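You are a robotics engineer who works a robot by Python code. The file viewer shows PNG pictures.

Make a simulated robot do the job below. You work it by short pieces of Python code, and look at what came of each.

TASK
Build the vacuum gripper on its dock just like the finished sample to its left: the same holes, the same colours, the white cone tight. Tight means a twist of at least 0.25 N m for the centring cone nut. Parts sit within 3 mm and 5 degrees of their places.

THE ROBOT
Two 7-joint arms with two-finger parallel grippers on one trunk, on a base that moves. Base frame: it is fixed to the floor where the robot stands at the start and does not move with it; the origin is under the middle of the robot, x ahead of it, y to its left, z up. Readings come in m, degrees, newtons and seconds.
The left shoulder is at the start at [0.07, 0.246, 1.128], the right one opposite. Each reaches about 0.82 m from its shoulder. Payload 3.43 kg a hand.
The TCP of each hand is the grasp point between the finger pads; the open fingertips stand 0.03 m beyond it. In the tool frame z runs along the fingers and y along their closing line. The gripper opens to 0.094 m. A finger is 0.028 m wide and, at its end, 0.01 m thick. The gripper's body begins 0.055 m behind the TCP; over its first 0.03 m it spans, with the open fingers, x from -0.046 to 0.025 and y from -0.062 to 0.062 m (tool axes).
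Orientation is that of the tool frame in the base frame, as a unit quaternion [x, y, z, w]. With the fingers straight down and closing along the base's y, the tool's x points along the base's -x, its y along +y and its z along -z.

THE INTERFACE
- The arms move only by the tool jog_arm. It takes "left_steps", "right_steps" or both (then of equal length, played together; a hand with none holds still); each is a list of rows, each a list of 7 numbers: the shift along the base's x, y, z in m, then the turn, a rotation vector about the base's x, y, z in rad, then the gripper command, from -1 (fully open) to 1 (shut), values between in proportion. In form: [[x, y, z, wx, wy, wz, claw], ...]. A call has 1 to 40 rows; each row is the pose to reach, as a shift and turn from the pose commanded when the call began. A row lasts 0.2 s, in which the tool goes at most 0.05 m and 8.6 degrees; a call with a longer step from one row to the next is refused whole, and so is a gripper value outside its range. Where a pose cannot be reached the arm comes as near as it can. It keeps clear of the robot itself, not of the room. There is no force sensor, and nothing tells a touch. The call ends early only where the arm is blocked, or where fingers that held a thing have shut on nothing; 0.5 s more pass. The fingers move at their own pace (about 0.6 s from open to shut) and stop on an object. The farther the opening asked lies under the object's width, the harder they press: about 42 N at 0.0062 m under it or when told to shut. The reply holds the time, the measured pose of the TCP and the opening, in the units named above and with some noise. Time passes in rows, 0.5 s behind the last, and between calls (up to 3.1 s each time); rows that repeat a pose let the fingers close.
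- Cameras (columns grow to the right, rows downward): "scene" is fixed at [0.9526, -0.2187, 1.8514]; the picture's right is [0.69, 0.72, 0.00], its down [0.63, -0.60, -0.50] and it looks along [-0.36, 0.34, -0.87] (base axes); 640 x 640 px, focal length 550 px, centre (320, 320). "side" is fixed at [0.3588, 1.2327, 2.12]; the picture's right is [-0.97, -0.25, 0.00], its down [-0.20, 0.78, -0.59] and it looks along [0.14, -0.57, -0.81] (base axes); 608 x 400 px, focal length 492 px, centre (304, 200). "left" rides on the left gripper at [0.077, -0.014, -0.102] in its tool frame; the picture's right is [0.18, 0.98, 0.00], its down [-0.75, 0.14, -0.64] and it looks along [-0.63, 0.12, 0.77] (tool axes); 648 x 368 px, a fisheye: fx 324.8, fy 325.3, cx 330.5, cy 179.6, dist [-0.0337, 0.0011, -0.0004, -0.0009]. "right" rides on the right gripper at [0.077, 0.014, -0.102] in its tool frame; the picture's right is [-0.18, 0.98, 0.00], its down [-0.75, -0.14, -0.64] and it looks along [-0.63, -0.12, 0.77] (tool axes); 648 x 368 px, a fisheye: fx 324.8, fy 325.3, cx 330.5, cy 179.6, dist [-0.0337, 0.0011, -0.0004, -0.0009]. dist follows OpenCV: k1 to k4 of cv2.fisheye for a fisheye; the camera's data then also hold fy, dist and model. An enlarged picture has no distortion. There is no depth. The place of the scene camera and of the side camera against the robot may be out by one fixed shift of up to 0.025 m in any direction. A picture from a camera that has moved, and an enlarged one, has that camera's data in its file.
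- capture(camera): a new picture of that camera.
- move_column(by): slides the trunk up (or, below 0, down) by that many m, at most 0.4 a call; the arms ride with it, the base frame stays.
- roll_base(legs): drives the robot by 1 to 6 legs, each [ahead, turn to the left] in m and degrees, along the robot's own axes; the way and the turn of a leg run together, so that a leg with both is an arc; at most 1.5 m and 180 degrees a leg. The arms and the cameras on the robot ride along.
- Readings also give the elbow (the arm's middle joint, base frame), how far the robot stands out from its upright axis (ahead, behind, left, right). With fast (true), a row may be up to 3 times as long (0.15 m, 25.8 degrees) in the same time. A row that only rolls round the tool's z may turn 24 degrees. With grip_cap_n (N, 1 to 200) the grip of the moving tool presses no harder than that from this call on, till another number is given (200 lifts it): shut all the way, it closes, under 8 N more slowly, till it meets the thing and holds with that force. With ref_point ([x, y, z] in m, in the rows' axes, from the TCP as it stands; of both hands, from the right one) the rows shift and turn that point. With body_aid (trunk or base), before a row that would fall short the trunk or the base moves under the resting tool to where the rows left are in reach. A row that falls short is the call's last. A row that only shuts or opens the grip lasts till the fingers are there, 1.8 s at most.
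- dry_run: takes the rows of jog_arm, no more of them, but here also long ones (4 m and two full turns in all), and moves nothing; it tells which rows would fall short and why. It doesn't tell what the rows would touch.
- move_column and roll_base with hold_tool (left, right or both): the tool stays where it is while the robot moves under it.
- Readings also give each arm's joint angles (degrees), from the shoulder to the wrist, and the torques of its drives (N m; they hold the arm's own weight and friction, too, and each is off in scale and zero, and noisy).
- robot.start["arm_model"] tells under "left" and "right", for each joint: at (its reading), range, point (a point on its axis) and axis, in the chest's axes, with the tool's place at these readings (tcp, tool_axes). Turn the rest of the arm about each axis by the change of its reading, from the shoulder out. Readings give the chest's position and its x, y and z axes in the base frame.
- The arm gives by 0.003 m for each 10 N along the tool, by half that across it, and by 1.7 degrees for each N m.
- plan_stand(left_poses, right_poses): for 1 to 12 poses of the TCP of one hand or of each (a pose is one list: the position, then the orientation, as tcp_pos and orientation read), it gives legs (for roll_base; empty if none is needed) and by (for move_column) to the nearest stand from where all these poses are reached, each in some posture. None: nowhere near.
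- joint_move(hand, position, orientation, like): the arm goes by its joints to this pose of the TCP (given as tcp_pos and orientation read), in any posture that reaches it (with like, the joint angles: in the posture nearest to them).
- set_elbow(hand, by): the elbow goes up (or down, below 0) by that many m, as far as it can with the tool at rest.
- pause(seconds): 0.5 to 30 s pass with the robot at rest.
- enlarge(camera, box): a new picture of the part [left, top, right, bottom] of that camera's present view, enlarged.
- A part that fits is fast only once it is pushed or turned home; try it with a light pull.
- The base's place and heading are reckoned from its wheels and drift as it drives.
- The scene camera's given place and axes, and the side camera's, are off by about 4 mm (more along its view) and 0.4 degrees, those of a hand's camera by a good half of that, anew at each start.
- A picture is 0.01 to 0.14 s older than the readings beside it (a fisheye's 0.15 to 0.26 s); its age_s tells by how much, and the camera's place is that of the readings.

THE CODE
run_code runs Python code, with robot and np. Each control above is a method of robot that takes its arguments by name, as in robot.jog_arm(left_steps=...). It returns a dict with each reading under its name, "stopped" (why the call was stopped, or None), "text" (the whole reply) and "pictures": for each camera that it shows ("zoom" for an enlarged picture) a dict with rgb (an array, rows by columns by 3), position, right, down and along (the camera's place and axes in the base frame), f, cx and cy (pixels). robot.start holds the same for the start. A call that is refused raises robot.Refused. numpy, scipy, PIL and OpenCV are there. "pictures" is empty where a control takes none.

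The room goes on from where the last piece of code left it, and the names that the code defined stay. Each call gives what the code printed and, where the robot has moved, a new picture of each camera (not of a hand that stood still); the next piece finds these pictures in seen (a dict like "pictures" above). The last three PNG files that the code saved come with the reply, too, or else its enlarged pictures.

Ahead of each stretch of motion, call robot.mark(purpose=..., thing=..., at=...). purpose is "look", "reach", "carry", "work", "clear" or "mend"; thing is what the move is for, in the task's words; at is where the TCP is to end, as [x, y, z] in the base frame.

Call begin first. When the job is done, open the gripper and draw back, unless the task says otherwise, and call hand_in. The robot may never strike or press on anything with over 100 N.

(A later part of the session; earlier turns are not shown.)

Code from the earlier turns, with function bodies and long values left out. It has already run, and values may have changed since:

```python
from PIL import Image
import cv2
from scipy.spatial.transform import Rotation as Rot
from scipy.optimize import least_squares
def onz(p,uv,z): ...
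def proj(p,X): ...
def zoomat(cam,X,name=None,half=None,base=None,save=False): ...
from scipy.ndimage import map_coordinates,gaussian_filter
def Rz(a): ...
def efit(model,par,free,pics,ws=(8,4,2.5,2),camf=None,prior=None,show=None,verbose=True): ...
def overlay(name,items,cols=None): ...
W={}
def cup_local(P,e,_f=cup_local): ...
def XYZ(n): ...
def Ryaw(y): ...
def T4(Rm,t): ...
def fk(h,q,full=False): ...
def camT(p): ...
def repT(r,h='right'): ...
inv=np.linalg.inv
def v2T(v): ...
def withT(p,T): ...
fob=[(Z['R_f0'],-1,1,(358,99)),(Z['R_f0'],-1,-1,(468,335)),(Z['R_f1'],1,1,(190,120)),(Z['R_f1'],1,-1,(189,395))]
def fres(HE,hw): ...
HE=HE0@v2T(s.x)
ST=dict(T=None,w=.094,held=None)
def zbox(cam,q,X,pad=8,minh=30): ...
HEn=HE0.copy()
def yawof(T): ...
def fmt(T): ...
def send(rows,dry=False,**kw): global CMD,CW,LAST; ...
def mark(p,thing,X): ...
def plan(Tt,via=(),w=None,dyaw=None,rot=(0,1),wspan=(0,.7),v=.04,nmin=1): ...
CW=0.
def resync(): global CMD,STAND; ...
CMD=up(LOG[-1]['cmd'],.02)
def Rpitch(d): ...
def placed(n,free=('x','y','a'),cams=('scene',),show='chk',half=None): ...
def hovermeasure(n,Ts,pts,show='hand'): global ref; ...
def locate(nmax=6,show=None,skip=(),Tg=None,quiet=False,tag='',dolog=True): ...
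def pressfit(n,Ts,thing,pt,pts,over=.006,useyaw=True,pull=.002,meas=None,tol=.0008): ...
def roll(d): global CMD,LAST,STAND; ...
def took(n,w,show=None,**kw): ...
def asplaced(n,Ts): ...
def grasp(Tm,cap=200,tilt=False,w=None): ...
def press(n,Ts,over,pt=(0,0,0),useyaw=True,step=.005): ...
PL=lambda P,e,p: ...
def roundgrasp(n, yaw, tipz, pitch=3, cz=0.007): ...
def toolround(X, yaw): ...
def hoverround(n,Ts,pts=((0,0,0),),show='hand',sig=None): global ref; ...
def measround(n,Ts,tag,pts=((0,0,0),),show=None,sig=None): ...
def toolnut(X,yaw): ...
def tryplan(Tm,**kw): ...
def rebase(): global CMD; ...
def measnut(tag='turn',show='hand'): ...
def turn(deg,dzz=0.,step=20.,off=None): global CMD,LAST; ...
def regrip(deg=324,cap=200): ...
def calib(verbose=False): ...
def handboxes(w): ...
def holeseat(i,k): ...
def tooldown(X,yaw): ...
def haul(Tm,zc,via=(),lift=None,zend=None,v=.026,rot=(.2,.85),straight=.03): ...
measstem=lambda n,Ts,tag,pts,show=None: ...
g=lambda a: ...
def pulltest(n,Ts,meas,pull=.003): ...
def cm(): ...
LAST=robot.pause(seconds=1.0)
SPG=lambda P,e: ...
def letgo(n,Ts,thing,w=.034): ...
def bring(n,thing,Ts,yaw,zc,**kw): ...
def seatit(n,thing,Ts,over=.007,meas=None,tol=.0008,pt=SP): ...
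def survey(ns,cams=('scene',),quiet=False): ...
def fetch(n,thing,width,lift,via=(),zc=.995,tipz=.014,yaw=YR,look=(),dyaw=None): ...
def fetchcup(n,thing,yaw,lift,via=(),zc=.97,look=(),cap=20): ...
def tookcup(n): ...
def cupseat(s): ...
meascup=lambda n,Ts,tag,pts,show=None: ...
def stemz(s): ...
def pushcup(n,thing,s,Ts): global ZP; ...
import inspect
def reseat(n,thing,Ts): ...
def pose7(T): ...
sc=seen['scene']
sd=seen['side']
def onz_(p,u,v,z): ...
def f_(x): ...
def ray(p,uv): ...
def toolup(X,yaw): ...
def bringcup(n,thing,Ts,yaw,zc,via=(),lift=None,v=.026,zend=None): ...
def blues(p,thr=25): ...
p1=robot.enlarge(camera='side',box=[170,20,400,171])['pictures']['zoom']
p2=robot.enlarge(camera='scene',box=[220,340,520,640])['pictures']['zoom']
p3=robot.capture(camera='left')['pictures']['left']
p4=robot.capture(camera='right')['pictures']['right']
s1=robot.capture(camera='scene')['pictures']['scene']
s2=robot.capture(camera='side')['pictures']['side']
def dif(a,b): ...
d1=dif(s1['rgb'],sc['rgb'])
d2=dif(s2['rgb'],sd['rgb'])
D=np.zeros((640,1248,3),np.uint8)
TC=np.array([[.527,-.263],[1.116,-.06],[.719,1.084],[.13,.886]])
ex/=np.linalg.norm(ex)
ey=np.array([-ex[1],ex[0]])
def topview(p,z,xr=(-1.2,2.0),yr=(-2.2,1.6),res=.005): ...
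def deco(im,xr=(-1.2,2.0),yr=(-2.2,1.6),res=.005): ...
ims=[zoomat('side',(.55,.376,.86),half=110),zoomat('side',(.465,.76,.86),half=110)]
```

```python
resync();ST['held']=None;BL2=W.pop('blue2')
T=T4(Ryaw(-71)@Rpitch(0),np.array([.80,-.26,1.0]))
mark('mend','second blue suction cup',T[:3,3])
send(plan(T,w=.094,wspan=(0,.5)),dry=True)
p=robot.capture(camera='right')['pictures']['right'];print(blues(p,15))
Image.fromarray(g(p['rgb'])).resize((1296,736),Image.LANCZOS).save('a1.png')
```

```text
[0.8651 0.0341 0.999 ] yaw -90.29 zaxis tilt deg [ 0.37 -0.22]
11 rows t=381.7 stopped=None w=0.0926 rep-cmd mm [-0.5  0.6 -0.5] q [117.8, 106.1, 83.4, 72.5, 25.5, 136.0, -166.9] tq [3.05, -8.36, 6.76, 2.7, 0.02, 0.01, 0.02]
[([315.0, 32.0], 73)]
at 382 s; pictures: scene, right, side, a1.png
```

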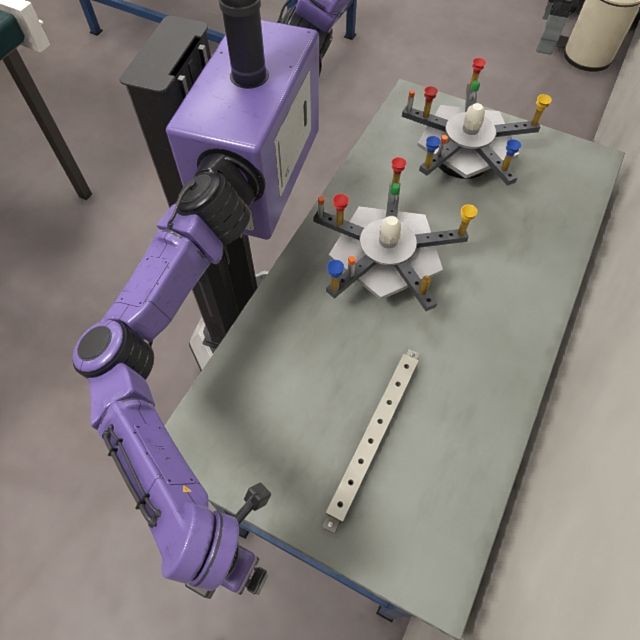

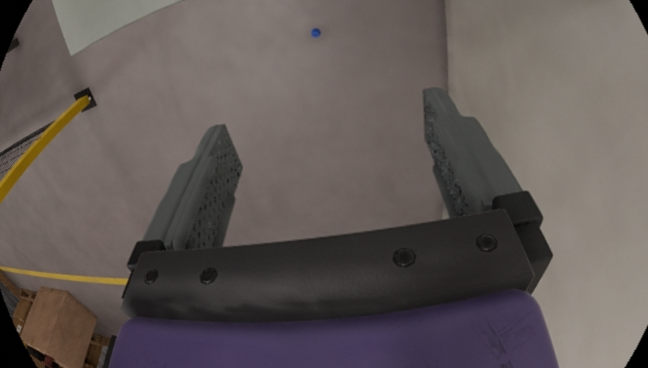

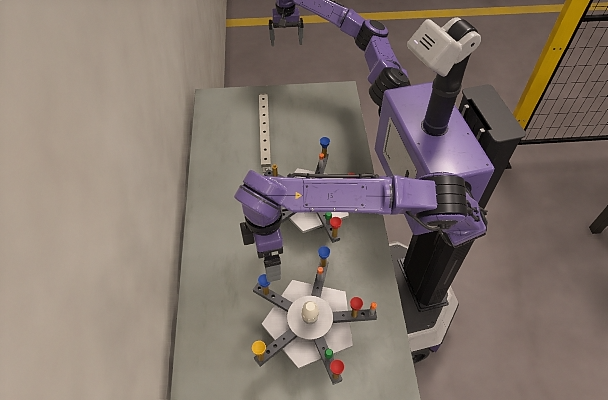

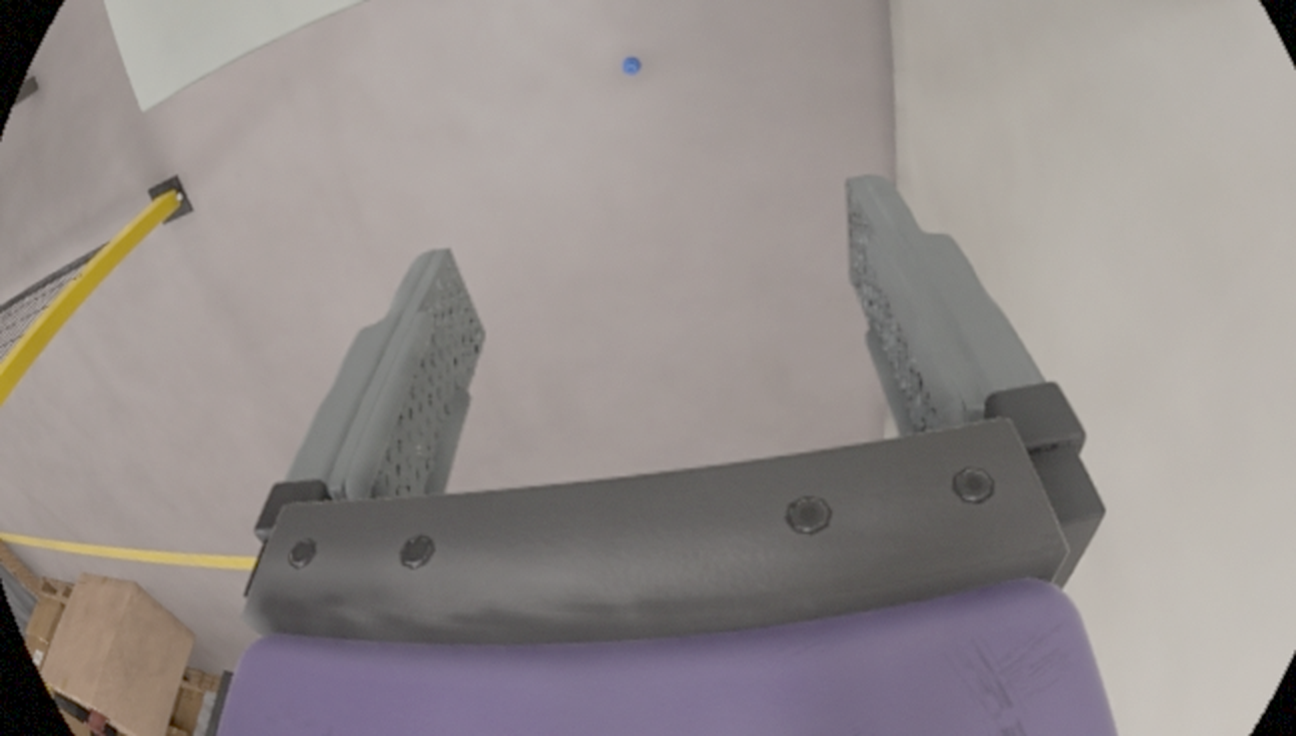

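```python
pr=robot.capture(camera='right')['pictures']['right']
pz=robot.enlarge(camera='right',box=[295,12,335,52])['pictures']['zoom'];Image.fromarray(g(pz['rgb'])).save('a2.png')
bb=blues(pz,15);print(bb)
XC=onz(pz,max(bb,key=lambda t:t[1])[0],.012);print('cup',XC,'cam',pz['position'])
print('fence post',onz(pr,(85,99),0),'wall',onz(pr,(446,10),0),onz(pr,(448,85),0))
s1=robot.capture(camera='scene')['pictures']['scene'];s2=robot.capture(camera='side')['pictures']['side']
print('scene uv of cup',proj(s1,XC))
print('fence in side',[onz(s2,uv,0).round(3) for uv in((505,168),(525,144),(607,140))],'conveyor leg',onz(s1,(85,198),0),onz(s2,(598,232),0))
print('other table legs',onz(s1,(97,33),0),onz(s1,(350,38),0),onz(sc,(297,105),0))
Image.fromarray(np.hstack([deco(g(topview(pr,0))),deco(g(topview(robot.start['pictures']['scene'],0)))])).save('a1.png')
Image.fromarray(np.hstack([deco(g(topview(robot.start['pictures']['side'],0))),g(robot.start['pictures']['scene']['rgb'])])).save('a3.png')
print({k:v for k,v in robot.start.items() if k not in('pictures','text','arm_model')})
```

```text
[([335.0, 341.0], 5189)]
cup [ 0.7785 -0.4529  0.012 ] cam [ 0.7883 -0.182   1.1011]
fence post [-0.2665 -0.7755  0.    ] wall [ 1.2049 -0.2819  0.    ] [ 1.2954 -0.5632  0.    ]
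scene uv of cup [[219.1646 648.8583]]
fence in side [array([-0.298, -0.76 ,  0.   ]), array([-0.408, -0.975,  0.   ]), array([-0.874, -1.126,  0.   ])] conveyor leg [-0.9808  0.1943  0.    ] [-0.7617 -0.4406  0.    ]
other table legs [-1.976   0.8907  0.    ] [-0.977   1.8648  0.    ] [-0.7784  1.2868 -0.    ]
{'stopped': None, 'time_s': 0.0, 'left_tcp_pos': [0.5404, 0.2697, 1.2373], 'left_orientation': [0.0, 1.0, 0.0, 0.0], 'left_width': 0.0939, 'left_joint angles': [155.0, 17.1, 21.1, 65.3, 15.5, -117.0, 50.2], 'left_joint torques': [17.1, -2.4, 2.42, -5.66, 0.37, -0.11, 0.15], 'left_elbow': [0.2118, 0.3239, 1.3705], 'right_tcp_pos': [0.4021, -0.1359, 1.1463], 'right_orientation': [0.0, 1.0, 0.0, 0.0], 'right_width': 0.0939, 'right_joint angles': [146.1, 40.3, 63.2, 110.4, 97.3, 108.9, -155.3], 'right_joint torques': [11.16, -1.02, 5.31, -4.04, -0.05, 0.09, 0.08], 'right_elbow': [0.2155, -0.413, 1.3189], 'trunk travel left (down, up)': [-0.708, 0.132], 'robot x, y, heading': [0.001, -0.0029, -0.2], 'stands out': [0.601, 0.272, 0.39, 0.487], 'chest position': [0.0002, -0.0002, 1.1282], 'chest axes': [[1.0, 0.0, -0.0001], [0.0, 1.0, 0.0], [0.0001, 0.0, 1.0]]}
at 382 s; pictures: a2.png, a1.png, a3.png
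```

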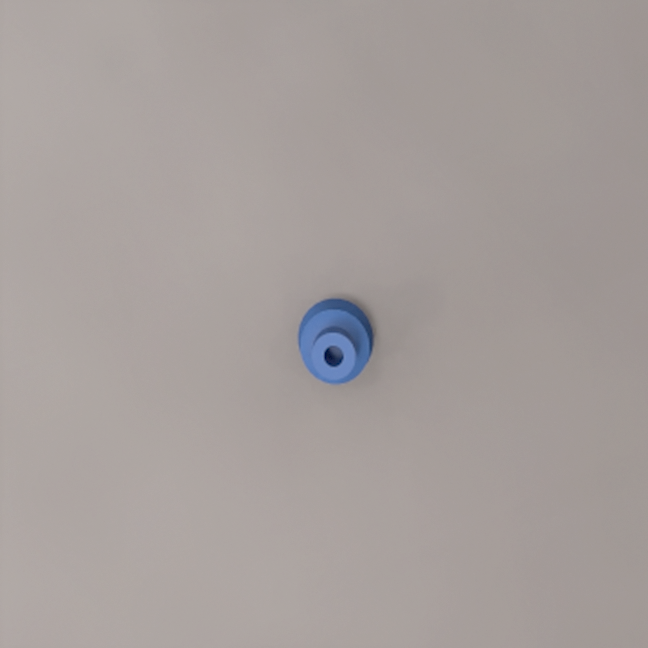

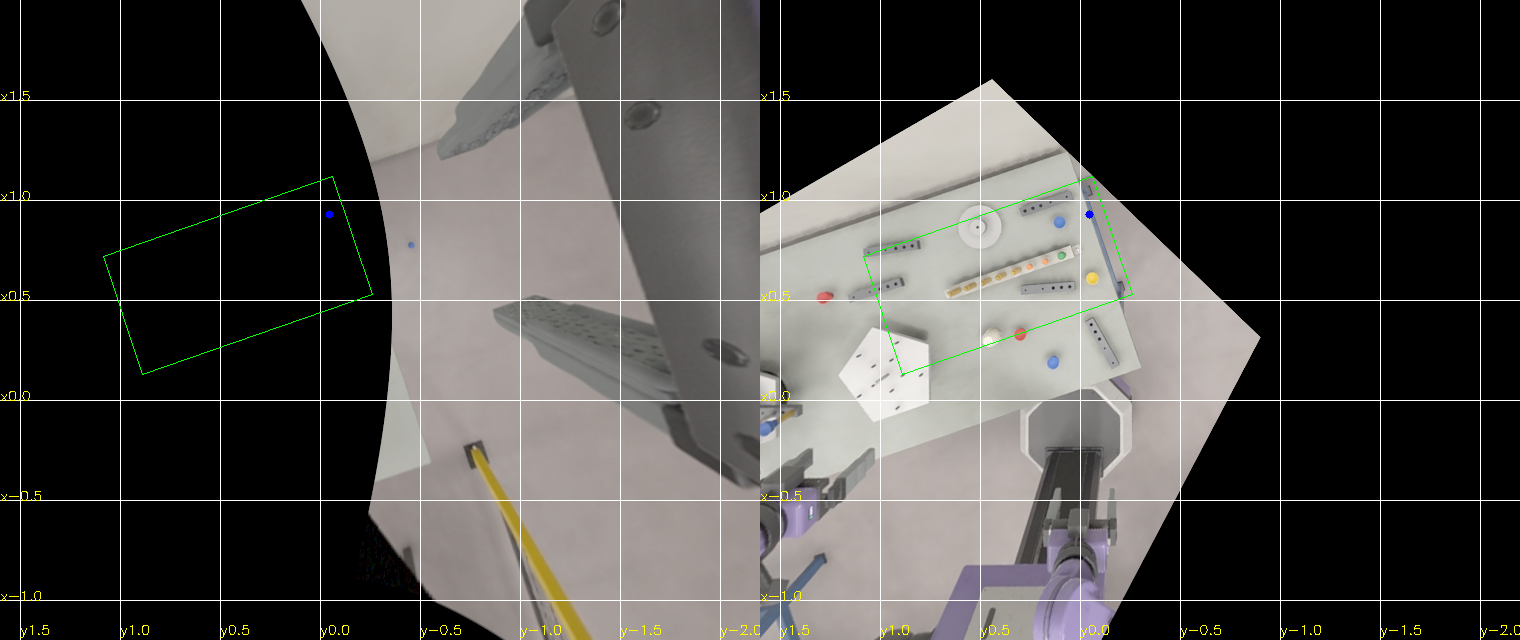

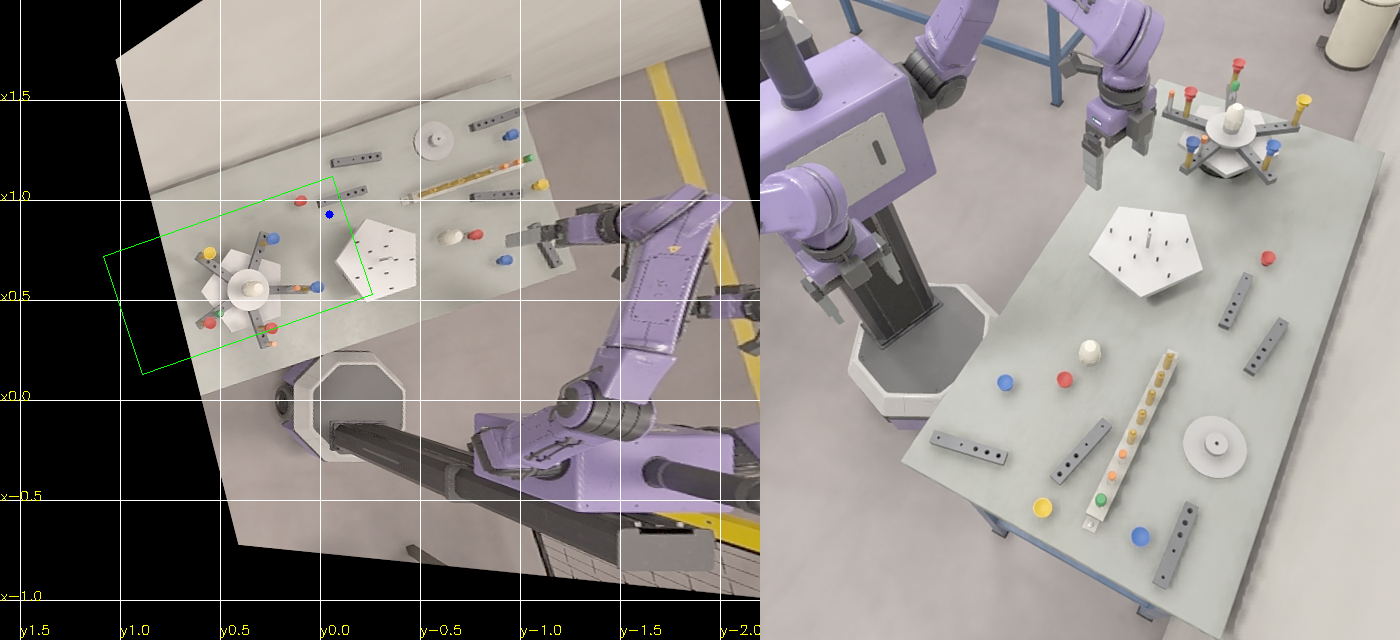

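```python
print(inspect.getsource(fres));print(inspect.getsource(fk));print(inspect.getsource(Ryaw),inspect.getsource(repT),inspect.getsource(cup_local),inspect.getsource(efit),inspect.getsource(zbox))
print([j['range'] for j in robot.start['arm_model']['left']['joints']] if 'joints' in robot.start['arm_model']['left'] else robot.start['arm_model']['left'])
print(HEn,HE)
def uv_(X): return np.array([(np.array(X)[:2]-TC[0])@ex,(np.array(X)[:2]-TC[0])@ey])
print('cup',uv_(XC),'post',uv_((-.2665,-.7755)),'robot',uv_(LAST['chest position']),'leg',uv_((.58,-.213)))
# post: intersect azimuths
o1,d1=ray(s2,(556,49));o2,d2=ray(pr,(40,140));t=np.linalg.solve(np.c_[d1[:2],-d2[:2]],(o2-o1)[:2]);print('post by two views',uv_(o1+d1*t[0]))
```

```text
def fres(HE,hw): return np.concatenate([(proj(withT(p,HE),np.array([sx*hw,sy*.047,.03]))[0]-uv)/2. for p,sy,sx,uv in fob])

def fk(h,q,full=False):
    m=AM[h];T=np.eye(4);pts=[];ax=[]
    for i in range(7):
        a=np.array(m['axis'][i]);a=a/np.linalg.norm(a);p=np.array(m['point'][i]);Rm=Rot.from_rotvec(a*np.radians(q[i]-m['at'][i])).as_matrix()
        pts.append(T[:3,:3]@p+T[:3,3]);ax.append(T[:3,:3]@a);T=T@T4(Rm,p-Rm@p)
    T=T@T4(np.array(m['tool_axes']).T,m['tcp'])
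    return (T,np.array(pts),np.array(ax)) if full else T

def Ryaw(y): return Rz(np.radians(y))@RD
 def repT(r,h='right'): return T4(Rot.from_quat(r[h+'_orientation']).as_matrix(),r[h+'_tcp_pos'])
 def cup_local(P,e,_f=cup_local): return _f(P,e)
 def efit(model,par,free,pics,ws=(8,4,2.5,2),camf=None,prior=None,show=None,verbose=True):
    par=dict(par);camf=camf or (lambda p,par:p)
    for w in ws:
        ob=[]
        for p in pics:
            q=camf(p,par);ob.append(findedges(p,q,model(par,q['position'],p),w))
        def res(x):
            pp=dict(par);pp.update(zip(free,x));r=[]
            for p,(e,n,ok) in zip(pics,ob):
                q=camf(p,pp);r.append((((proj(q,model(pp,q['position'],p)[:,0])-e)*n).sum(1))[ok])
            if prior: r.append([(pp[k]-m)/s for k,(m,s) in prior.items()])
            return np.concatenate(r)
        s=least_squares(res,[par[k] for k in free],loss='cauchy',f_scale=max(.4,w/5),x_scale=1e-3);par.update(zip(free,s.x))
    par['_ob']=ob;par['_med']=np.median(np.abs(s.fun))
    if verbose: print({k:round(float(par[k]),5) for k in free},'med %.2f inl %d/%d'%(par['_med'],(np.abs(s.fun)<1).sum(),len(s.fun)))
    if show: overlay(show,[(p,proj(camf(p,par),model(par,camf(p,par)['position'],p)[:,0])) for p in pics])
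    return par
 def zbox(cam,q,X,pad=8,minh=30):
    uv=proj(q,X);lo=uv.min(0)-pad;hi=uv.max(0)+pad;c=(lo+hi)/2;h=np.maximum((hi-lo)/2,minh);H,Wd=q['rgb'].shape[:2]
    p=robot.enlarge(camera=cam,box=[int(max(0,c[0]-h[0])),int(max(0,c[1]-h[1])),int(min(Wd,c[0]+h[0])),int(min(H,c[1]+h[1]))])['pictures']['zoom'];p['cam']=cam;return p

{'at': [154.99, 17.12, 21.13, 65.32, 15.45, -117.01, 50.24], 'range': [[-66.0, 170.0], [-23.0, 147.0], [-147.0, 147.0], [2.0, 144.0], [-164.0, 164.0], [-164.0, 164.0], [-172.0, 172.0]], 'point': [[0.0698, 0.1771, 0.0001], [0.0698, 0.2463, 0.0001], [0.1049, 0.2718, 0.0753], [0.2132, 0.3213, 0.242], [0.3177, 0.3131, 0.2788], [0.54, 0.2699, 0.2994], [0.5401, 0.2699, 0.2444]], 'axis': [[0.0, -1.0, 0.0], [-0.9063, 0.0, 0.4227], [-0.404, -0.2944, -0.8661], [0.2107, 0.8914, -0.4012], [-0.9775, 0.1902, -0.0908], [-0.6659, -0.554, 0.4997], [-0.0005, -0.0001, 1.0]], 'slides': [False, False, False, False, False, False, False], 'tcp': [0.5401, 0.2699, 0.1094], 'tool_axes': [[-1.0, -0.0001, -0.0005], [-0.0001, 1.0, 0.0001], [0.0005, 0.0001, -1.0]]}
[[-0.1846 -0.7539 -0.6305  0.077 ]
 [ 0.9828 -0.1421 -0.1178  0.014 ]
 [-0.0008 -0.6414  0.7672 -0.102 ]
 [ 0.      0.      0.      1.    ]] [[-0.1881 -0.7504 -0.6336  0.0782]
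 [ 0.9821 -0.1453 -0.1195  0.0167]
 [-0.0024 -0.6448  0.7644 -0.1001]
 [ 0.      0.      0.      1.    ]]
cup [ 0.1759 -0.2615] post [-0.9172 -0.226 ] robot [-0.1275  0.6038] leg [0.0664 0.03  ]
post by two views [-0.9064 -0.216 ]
at 382 s; pictures: none, as the robot has not moved
```

```python
def chestT(r=None):
    r=r or LAST;h=np.array(r['chest axes'])[0];return T4(Rz(np.arctan2(h[1],h[0])),r['chest position'])
def row(T0,T1,c): return [float(a) for a in(*(T1-T0)[:3,3],*Rot.from_matrix(T1[:3,:3]@T0[:3,:3].T).as_rotvec(),c)]
Rx_=lambda d:Rot.from_rotvec([np.radians(d),0,0]).as_matrix()
C=chestT();L0=repT(LAST,'left');R0=CMD
tuck=T4(Ryaw(-90),np.array([.42,.03,-.025]))
Lpick=T4(Ryaw(0),np.array([.47,.22,.049-.728]))
print('tuck',robot.dry_run(right_steps=[row(R0,C@tuck,-1)])['text'])
print('pick',robot.dry_run(left_steps=[row(L0,L0,-1),row(L0,C@Lpick,-1)],right_steps=[row(R0,C@tuck,-1)]*2)['text'])
for a,l,z in[(.45,0,-.35),(.47,.05,-.35),(.45,.0,-.42),(.45,.08,-.4),(.5,.05,-.3)]:
    Lh=T4(Rx_(-90)@Ryaw(0),np.array([a,l+.025,z]));Rh=T4(Rx_(90)@Ryaw(-90),np.array([a,l-.04,z]));Rp=Rh@T4(np.eye(3),[0,0,-.05])
    print(a,l,z,robot.dry_run(left_steps=[row(L0,x,1) for x in(L0,C@Lpick,C@Lpick,C@Lh,C@Lh)],right_steps=[row(R0,C@x,0) for x in(tuck,tuck,Rp,Rp,Rh)])['text'])
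pp=[zoomat('scene',XYZ(n)+[0,0,.012],half=20) for n in('sr1','sy')]
Image.fromarray(np.hstack([g(p['rgb']) for p in pp])).save('a1.png')
print([(sy,sx,uv) for p,sy,sx,uv in fob])
overlay('a2',[(p,np.array([uv])) for p,sy,sx,uv in fob])
```

```text
tuck every row is in reach
pick left hand would fall short: row 2 (row 2: the arm is stretched; short by 0.005 m and 0.0 degrees; the last pose is in reach with the trunk moved by -0.1 m; with body_aid the robot looks for a place from which the rows are in reach)
0.45 0 -0.35 left hand would fall short: row 2, 3 (row 2: the arm is stretched; short by 0.005 m and 0.0 degrees; another posture of the arm reaches the last pose; with body_aid the robot looks for a place from which the rows are in reach)
0.47 0.05 -0.35 left hand would fall short: row 2, 3 (row 2: the arm is stretched; short by 0.005 m and 0.0 degrees; another posture of the arm reaches the last pose; with body_aid the robot looks for a place from which the rows are in reach)
0.45 0.0 -0.42 left hand would fall short: row 2, 3 (row 2: the arm is stretched; short by 0.005 m and 0.0 degrees; another posture of the arm reaches the last pose; with body_aid the robot looks for a place from which the rows are in reach)
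0.45 0.08 -0.4 left hand would fall short: row 2, 3 (row 2: the arm is stretched; short by 0.005 m and 0.0 degrees; another posture of the arm reaches the last pose; with body_aid the robot looks for a place from which the rows are in reach)
0.5 0.05 -0.3 left hand would fall short: row 2, 3 (row 2: the arm is stretched; short by 0.005 m and 0.0 degrees; another posture of the arm reaches the last pose; with body_aid the robot looks for a place from which the rows are in reach)
[(-1, 1, (358, 99)), (-1, -1, (468, 335)), (1, 1, (190, 120)), (1, -1, (189, 395))]
at 382 s; pictures: scene, side, a1.png, a2.png
```

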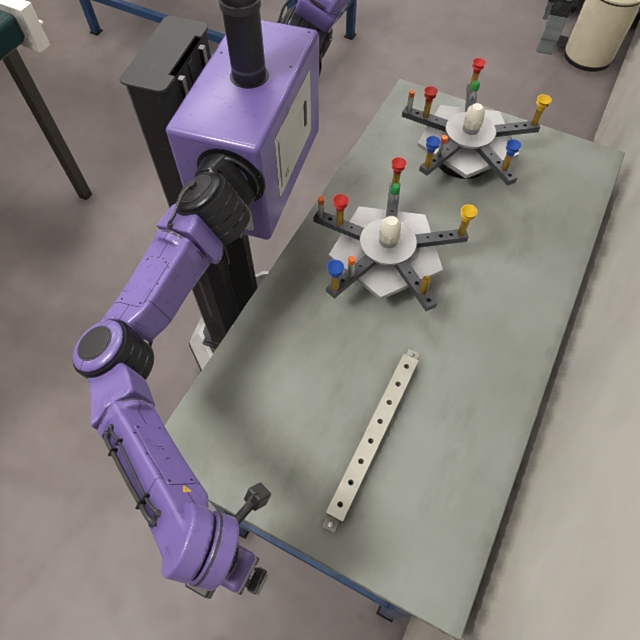

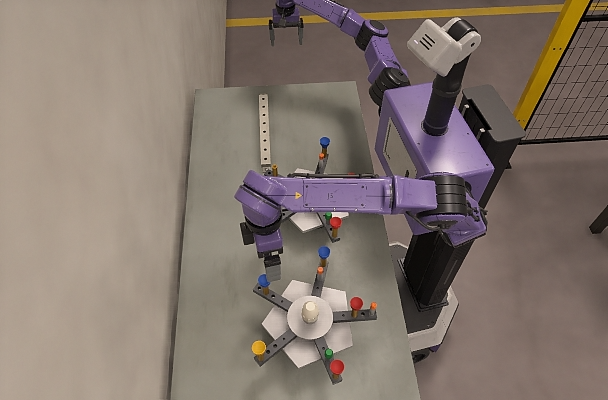

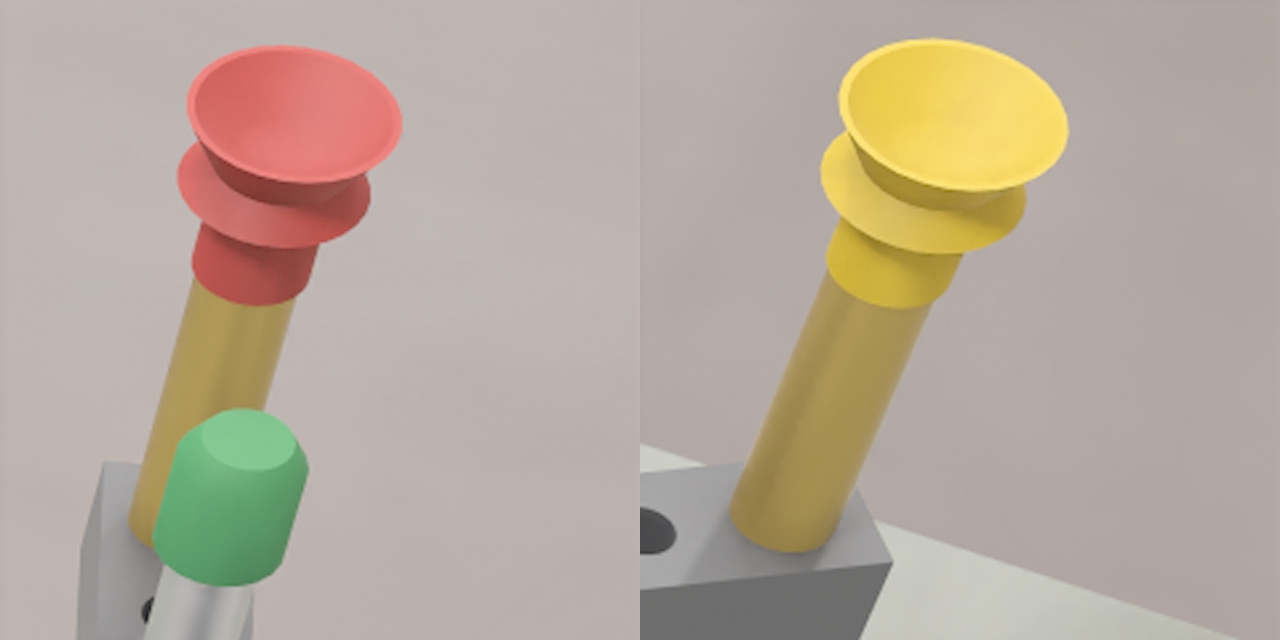

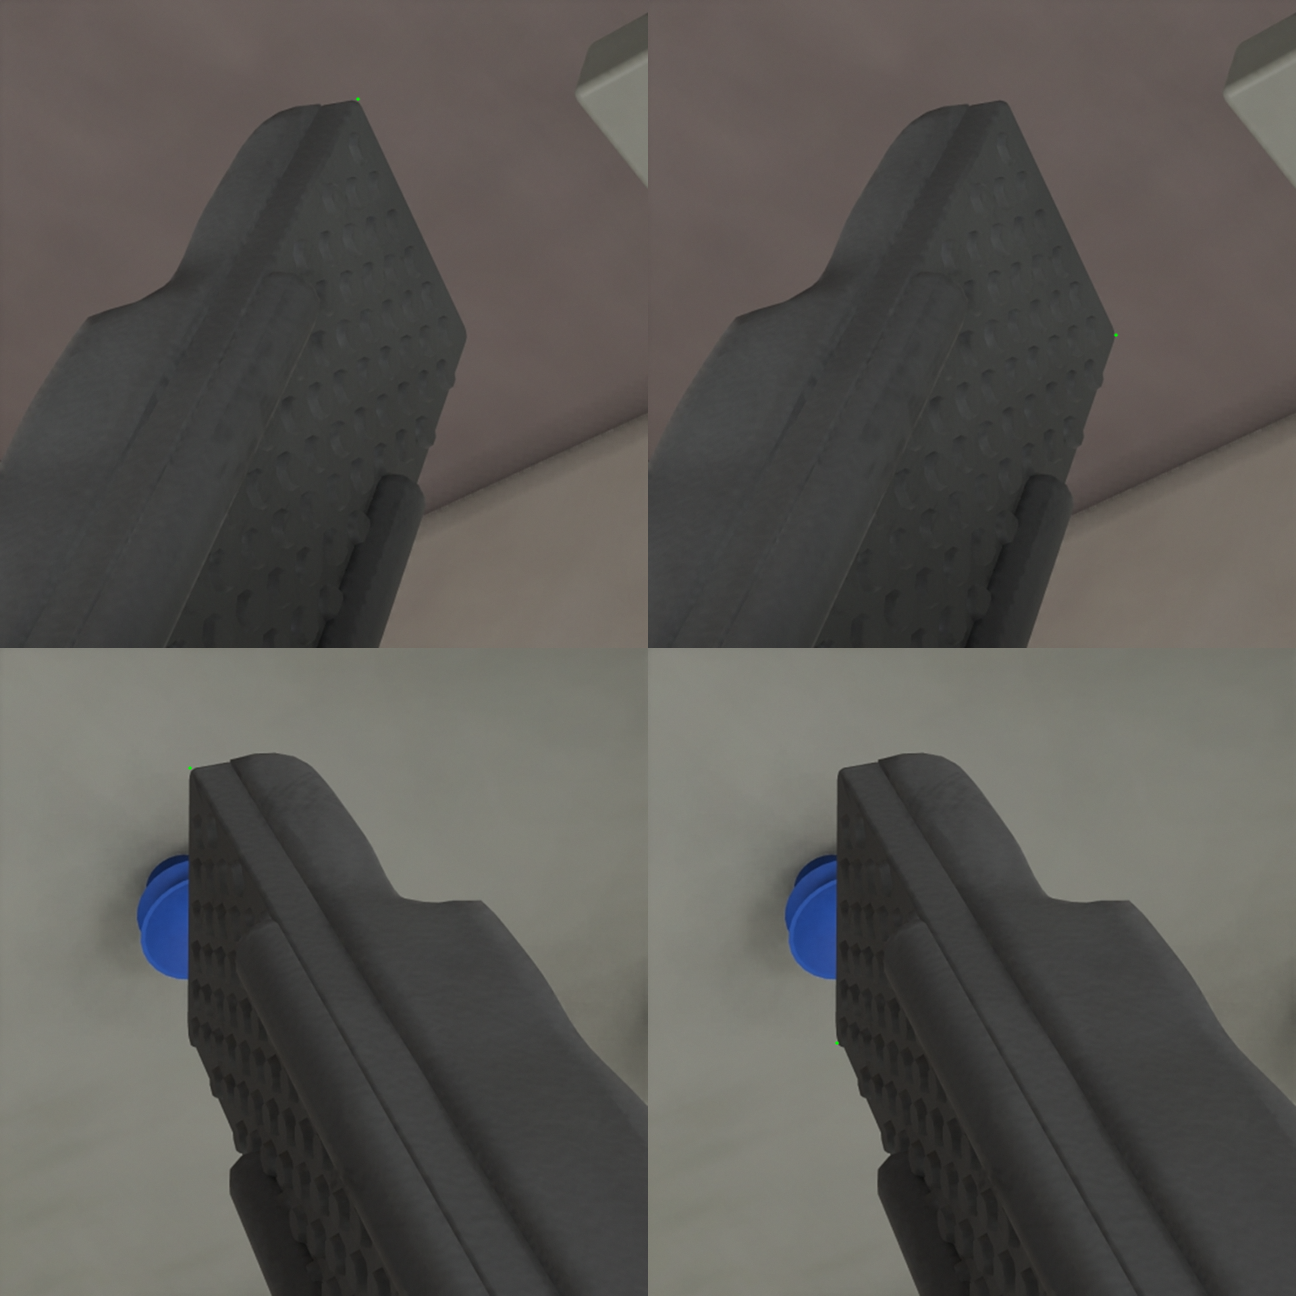

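```python
def predict(u,v,psi,legs):
    out=[]
    for d,t in legs:
        for k in range(200):
            a=np.radians(psi+t*(k+.5)/200);u+=d/200*np.cos(a);v+=d/200*np.sin(a)
        psi+=t;out.append(np.round((u,v,psi),3))
    return out
def xy_(u,v): return TC[0]+ex*u+ey*v
TA=np.degrees(np.arctan2(ex[1],ex[0]))
def uvp(r=None):
    C=chestT(r);return (*uv_(C[:3,3]),np.degrees(np.arctan2(C[1,0],C[0,0]))-TA)
def standT(u,v,psi,z=1.128): return T4(Rz(np.radians(psi+TA)),np.r_[xy_(u,v),z])
HOME=uvp();u0,v0,p0=HOME;Rr=(u0+.385)/(np.sin(np.radians(p0))+1);leg1=[float(-Rr*np.radians(p0+90)),float(-(p0+90))]
e=predict(*HOME,[leg1]);print(HOME,leg1,e)
T=C@tuck;mark('mend','second blue suction cup',(standT(*e[0])@tuck)[:3,3])
send(plan(T,via=[np.array([.74,.02,1.11])],w=.05,wspan=(.2,.8),v=.045),dry=True)
print(LAST['stands out'],LAST['right_elbow'],LAST['chest position'])
assert LAST['stands out'][3]<.41
PRE=LAST;CMDrel=inv(chestT())@CMD
LAST=robot.roll_base(legs=[leg1]);print(LAST['stopped'],LAST['time_s'],uvp(),LAST['robot x, y, heading'])
```

```text
(np.float64(-0.1275147635004324), np.float64(0.6038027534629408), np.float64(9.10912735138594)) [-0.3845178774051388, -99.10912735138594] [array([ -0.385,   0.823, -90.   ])]
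21 rows t=386.5 stopped=None w=0.0500 rep-cmd mm [ 0.1 -0.  -0.1] q [99.1, 12.4, 107.2, 92.5, 47.1, 139.0, -59.9] tq [14.88, 0.56, 7.26, -0.55, -0.14, 0.0, 0.11]
[0.601, 0.272, 0.388, 0.347] [0.6548, 0.1851, 1.1804] [0.2095, 0.2678, 1.127]
None 391.6 (np.float64(-0.38544027392951113), np.float64(0.8221629858082541), np.float64(-89.93665528319555)) [-0.1061, 0.3883, -71.1]
at 392 s; pictures: scene, right, left, side
```

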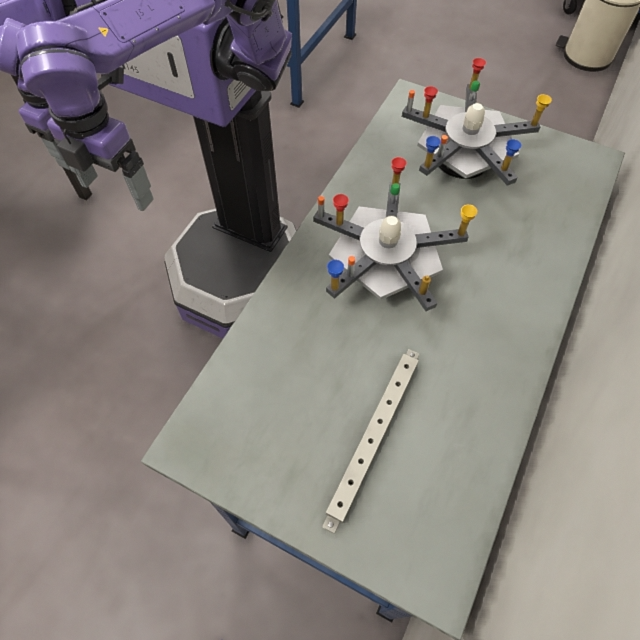

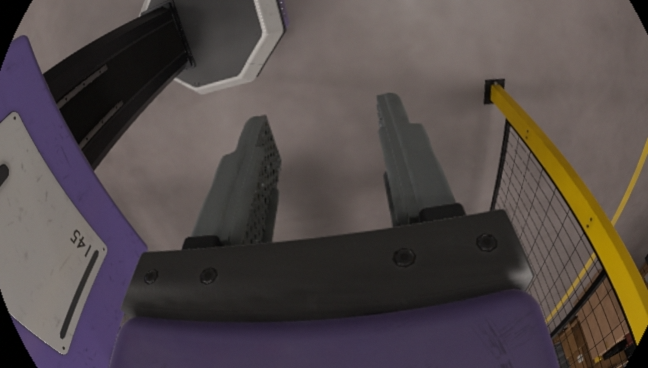

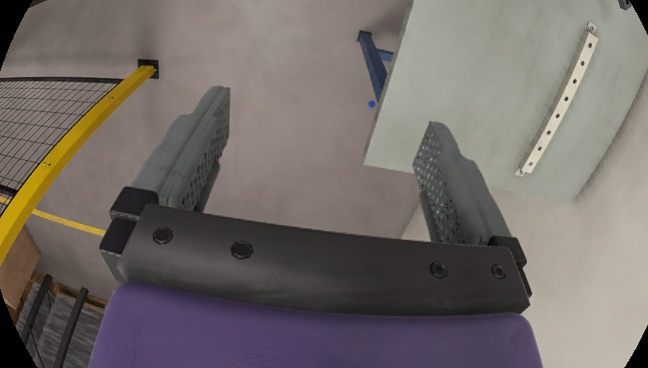

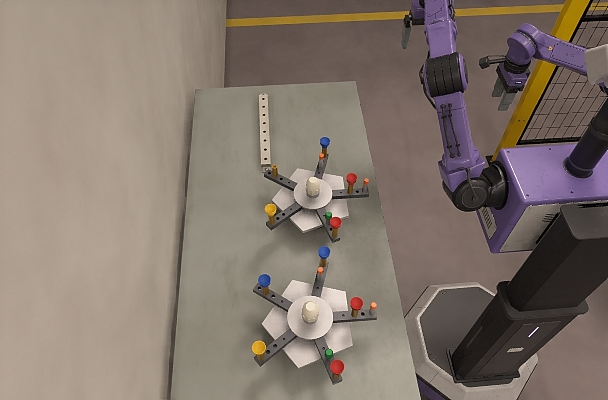

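```python
pl=seen['left'];pr=seen['right']
print('corner',uv_(onz(pl,(363,165),.838)),'edge',uv_(onz(pl,(412,1),.838)),'post',uv_(onz(pl,(149,69),0)),uv_(onz(pr,(495,91),0)),'cup',blues(pl),uv_(onz(pl,(371.5,103.5),.012)))
X=onz(pr,(287,10),.1);print('base front',(inv(chestT())@np.r_[X,1])[:2])
legs=[[1.36,0.],[float(.21*np.radians(125)),125.]];e=predict(*uvp(),legs);print(e,(inv(standT(*e[-1]))@np.r_[XC,1])[:2])
HLn=T4(np.array([[.1846,.9828,.0008],[-.7539,.1421,-.6414],[-.6305,.1178,.7672]]).T,[.077,-.014,-.102])
print(inv(repT(LAST,'left'))@camT(pl))
rawL=robot.capture(camera='left')['pictures']['left']
fl=[robot.enlarge(camera='left',box=b_)['pictures']['zoom'] for b_ in([175,70,275,170],[385,105,485,205])]
overlay('a1',[(dict(p,rgb=g(p['rgb'])),proj(withT(p,HLn),np.array([[.014,sy*.047,.03],[-.014,sy*.047,.03]]))) for p,sy in zip(fl,(-1,1))])
print([proj(withT(p,HLn),np.array([[.014,sy*.047,.03],[-.014,sy*.047,.03]])) for p,sy in zip(fl,(-1,1))])
```

```text
corner [ 0.0041 -0.0063] edge [0.0052 0.317 ] post [-0.9065 -0.2257] [-0.9054 -0.2322] cup [([385.0, 56.0], 84), ([372.0, 62.0], 3), ([377.0, 78.0], 230), ([371.0, 104.0], 44)] [ 0.1761 -0.2552]
base front [ 0.2602 -0.0489]
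[array([ -0.384,  -0.538, -89.937]), array([-0.053, -0.709, 35.063])] [0.4444 0.2348]
[[ 0.1832 -0.7541 -0.6307  0.0766]
 [ 0.9831  0.141   0.117  -0.0132]
 [ 0.0007 -0.6414  0.7672 -0.1033]
 [ 0.      0.      0.      1.    ]]
[array([[394.2789, 157.9476],
       [399.7269, 451.8608]]), array([[280.9938, 132.6899],
       [162.8845, 397.2856]])]
at 392 s; pictures: a1.png
```

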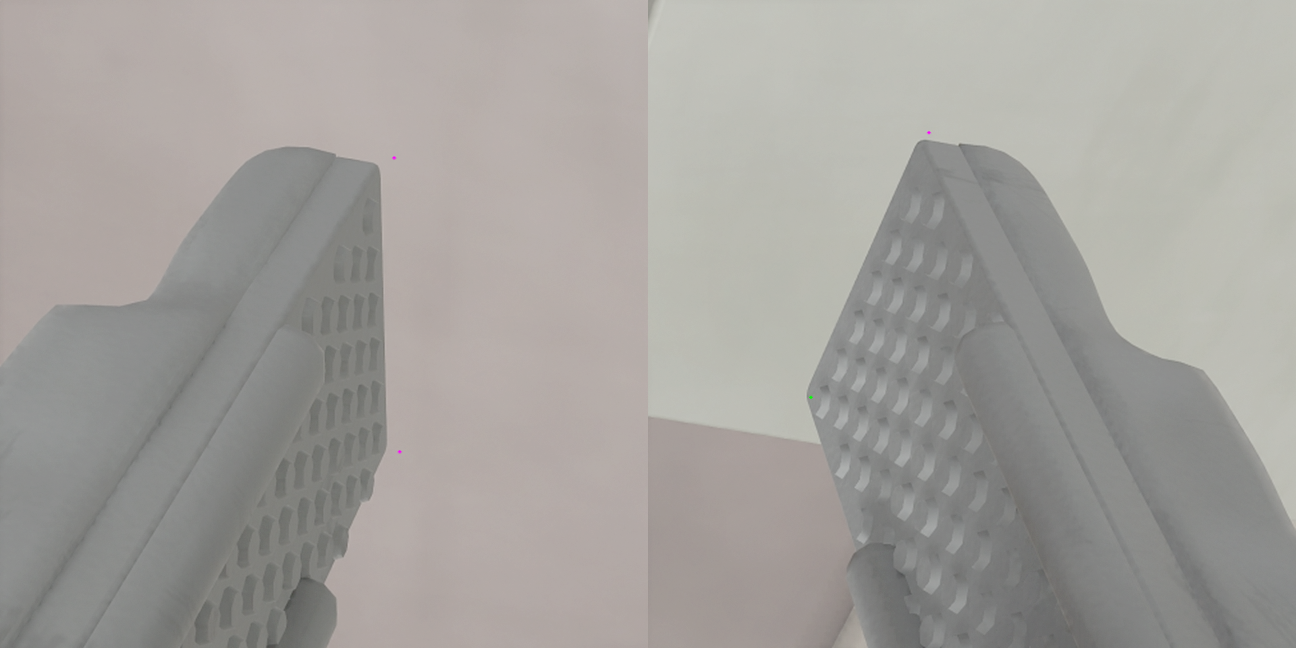

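```python
fobL=[(fl[0],-1,1,(380,162)),(fl[0],-1,-1,(387,449)),(fl[1],1,1,(271,139)),(fl[1],1,-1,(158,394))]
def fitH(H0,ob):
    f=lambda x:np.concatenate([(proj(withT(p,H0@v2T(x[:6])),np.array([sx*x[6],sy*.047,.03]))[0]-uv)/1.5 for p,sy,sx,uv in ob]+[x[:3]/.002,x[3:6]/.003,[(x[6]-.014)/.001]])
    s=least_squares(f,np.r_[np.zeros(6),.014],x_scale=1e-3);print(s.x,s.fun[:8].round(1));return H0@v2T(s.x[:6])
HL=fitH(HLn,fobL);print(HL);print('same method on the right, vs its full calibration',(fitH(HEn,fob)@inv(HE)@[0,0,.035,1])[:3])
mark('mend','second blue suction cup',[XC[0],XC[1],.048])
LAST=robot.roll_base(legs=legs);print(LAST['stopped'],LAST['time_s'],uvp(),LAST['robot x, y, heading'],LAST['stands out'])
```

```text
[ 0.0008 -0.0002  0.0008  0.      0.0005  0.0001  0.0135] [ 0.1  0.6 -0.1 -0.5  0.3 -0.5 -0.3  0.5]
[[ 0.1849 -0.7539 -0.6304  0.0768]
 [ 0.9827  0.142   0.1183 -0.0132]
 [ 0.0003 -0.6414  0.7672 -0.1012]
 [ 0.      0.      0.      1.    ]]
[ 0.0026 -0.0017  0.0015  0.0003 -0.0009 -0.0023  0.0139] [-0.6 -1.9  0.8  2.5  0.5  2.  -0.7 -2.6]
same method on the right, vs its full calibration [-0.0007 -0.0001  0.0357]
None 404.1 (np.float64(-0.05308741154696336), np.float64(-0.7279292388242441), np.float64(31.290053670961814)) [0.7101, -0.9675, 50.5] [0.601, 0.272, 0.388, 0.347]
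at 404 s; pictures: scene, right, left, side
```

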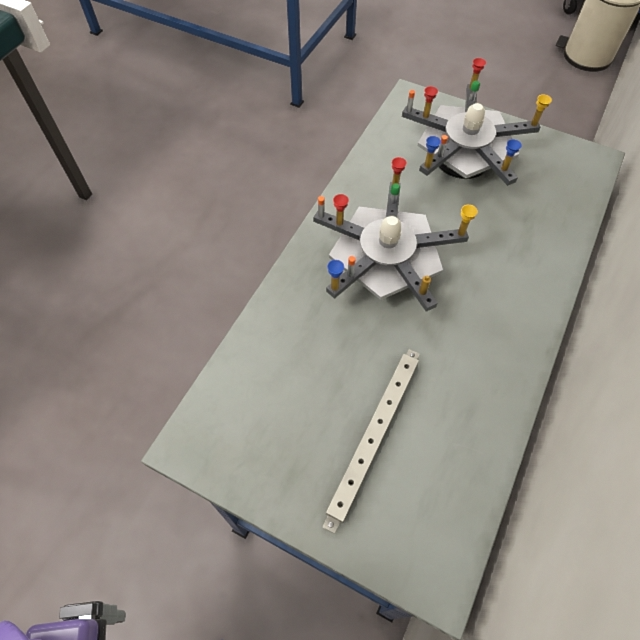

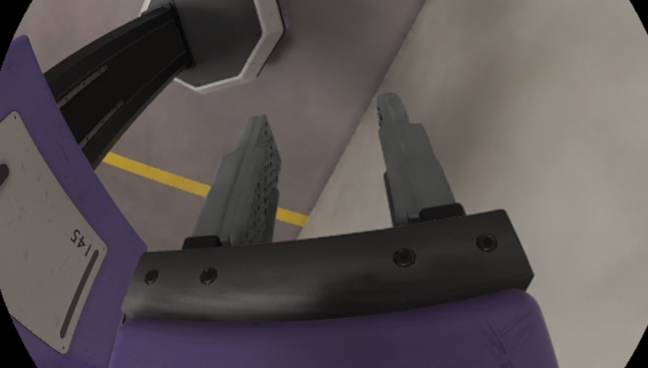

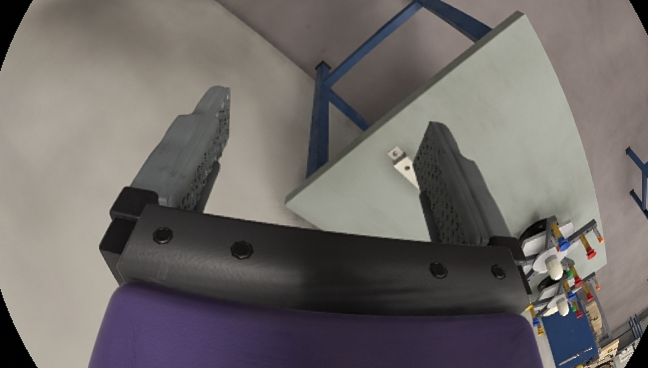

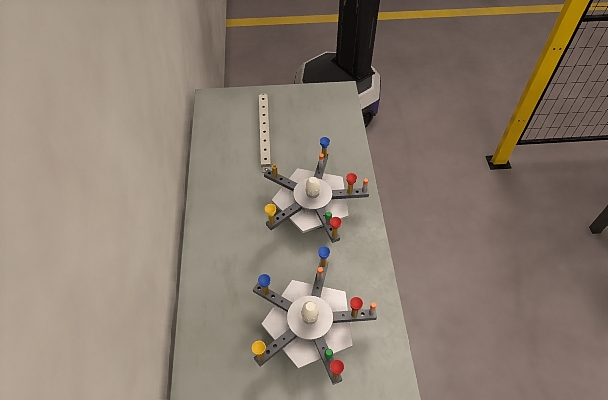

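```python
pl=seen['left'];c0=uv_(onz(pl,(523,12),.838));c1=uv_(onz(pl,(285,205),.838));print('corners',c0,c1,'wall',uv_(onz(pl,(218,1),0)),uv_(onz(seen['right'],(426,1),0)),uv_(onz(seen['right'],(305,228),0)))
C=chestT();print('cup in robot frame',(inv(C)@np.r_[XC,1])[:2])
TL=repT(LAST,'left');print('left hand',uv_(TL[:3,3]),[uv_((TL@[x,y,-.08,1])[:3]).round(3) for x in(-.06,.1) for y in(-.07,.07)],'elbow',uv_(LAST['left_elbow']))
print('right hand',uv_(LAST['right_tcp_pos']),uv_(LAST['right_elbow']),'elbow at pass',uv_((C@[.2,-.55,0,1])[:3]),uv_((C@[.5,-.35,0,1])[:3]))
```

```text
corners [0.0328 0.0075] [ 0.6463 -0.013 ] wall [ 0.6438 -0.5104] [ 0.6439 -0.4259] [ 0.6041 -1.7287]
cup in robot frame [0.4379 0.2796]
left hand [ 0.268  -0.2164] [array([ 0.356, -0.245]), array([ 0.283, -0.125]), array([ 0.219, -0.328]), array([ 0.146, -0.209])] elbow [-0.0374 -0.3457]
right hand [ 0.2911 -0.4849] [ 0.3967 -0.785 ] elbow at pass [ 0.4035 -1.0941] [ 0.556  -0.7673]
at 404 s; pictures: none, as the robot has not moved
```

```python
exo=(c1-c0)/np.linalg.norm(c1-c0);cu=(c0+c1)/2+exo*(.176-.3115)+np.array([-exo[1],exo[0]])*(-.259);XO=np.r_[xy_(*cu),0];print(cu,XO)
mark('mend','second blue suction cup',[XO[0],XO[1],.048])
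for d in(-.4,-.12):
    LAST=robot.move_column(by=d);print(LAST['stopped'],LAST['time_s'],LAST['chest position'],LAST['left_tcp_pos']);assert not LAST['stopped']
def measT(h,n=4):
    Hn=HLn if h=='left' else HEn;Ts=[camT(robot.capture(camera=h)['pictures'][h])@inv(Hn) for _ in range(n)]+[repT(LAST,h)]
    return T4(Rot.from_matrix([T[:3,:3] for T in Ts]).mean().as_matrix(),np.mean([T[:3,3] for T in Ts],0))
CL=measT('left');CWL=.094;CMD=measT('right');print(fmt(CL),fmt(CMD))
def planL(Tt,**kw):
    global CMD,CW
    k=CMD,CW;CMD,CW=CL,CWL
    try: return plan(Tt,**kw)
    finally: CMD,CW=k
def send2(L=None,R=None,dry=True,**kw):
    global CMD,CW,CL,CWL,LAST
    a={k:[[float(x) for x in r] for r in v] for k,v in(('left_steps',L),('right_steps',R)) if v is not None}
    if dry:
        t=robot.dry_run(**a)['text']
        if 'every row' not in t: raise RuntimeError(t)
    r=robot.jog_arm(**a,**kw);LAST=r;ap=lambda T,e:T4(Rot.from_rotvec(e[3:6]).as_matrix()@T[:3,:3],T[:3,3]+e[:3])
    if L is not None: CL=ap(CL,L[-1]);CWL=(1-L[-1][6])/2*.094
    if R is not None: CMD=ap(CMD,R[-1]);CW=(1-R[-1][6])/2*.094
    print('%d rows t=%.1f stopped=%s'%(len(L or R),r['time_s'],r['stopped']))
    for h,T in(('left',CL),('right',CMD)): print('  ',h,'w=%.4f'%r[h+'_width'],'rep-cmd',((np.array(r[h+'_tcp_pos'])-T[:3,3])*1000).round(1),r[h+'_joint angles'],r[h+'_joint torques'],'elbow',uv_(r[h+'_elbow']).round(3),r[h+'_elbow'][2])
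    if r['stopped']: raise RuntimeError('stopped')
    return r
HDG=yawof(CL);T=T4(Ryaw(HDG),XO+[0,0,.108])
send2(L=planL(T,w=.04,wspan=(.1,.6),v=.045));
pl=robot.capture(camera='left')['pictures']['left'];print(blues(pl))
```

```text
[ 0.1955 -0.2571] [ 0.7956 -0.4423  0.    ]
None 409.5 [0.7136, -0.9681, 0.7275] [0.8511, -0.3795, 0.8385]
None 411.5 [0.7133, -0.9674, 0.6087] [0.8529, -0.3794, 0.7192]
[ 0.853  -0.3798  0.7185] yaw 50.30 zaxis tilt deg [0.09 0.05] [ 0.9591 -0.6264  0.5845] yaw -39.82 zaxis tilt deg [-0.15  0.1 ]
17 rows t=415.4 stopped=None
   left w=0.0398 rep-cmd [-4.6  0.5 -1.1] [97.4, 14.9, 9.5, 86.8, -43.8, -18.0, 38.4] [18.6, -0.7, 0.59, -1.69, 0.32, -0.02, 0.19] elbow [ 0.087 -0.279] 0.6136
   right w=0.0500 rep-cmd [-0.3  0.4 -0.7] [99.1, 12.5, 107.4, 92.6, 47.1, 139.0, -59.9] [15.49, 0.69, 7.06, -0.45, -0.07, 0.08, 0.06] elbow [ 0.397 -0.786] 0.6604
[([328.0, 83.0], 1729), ([612.0, 276.0], 4355), ([607.0, 354.0], 191)]
at 415 s; pictures: scene, right, left, side
```

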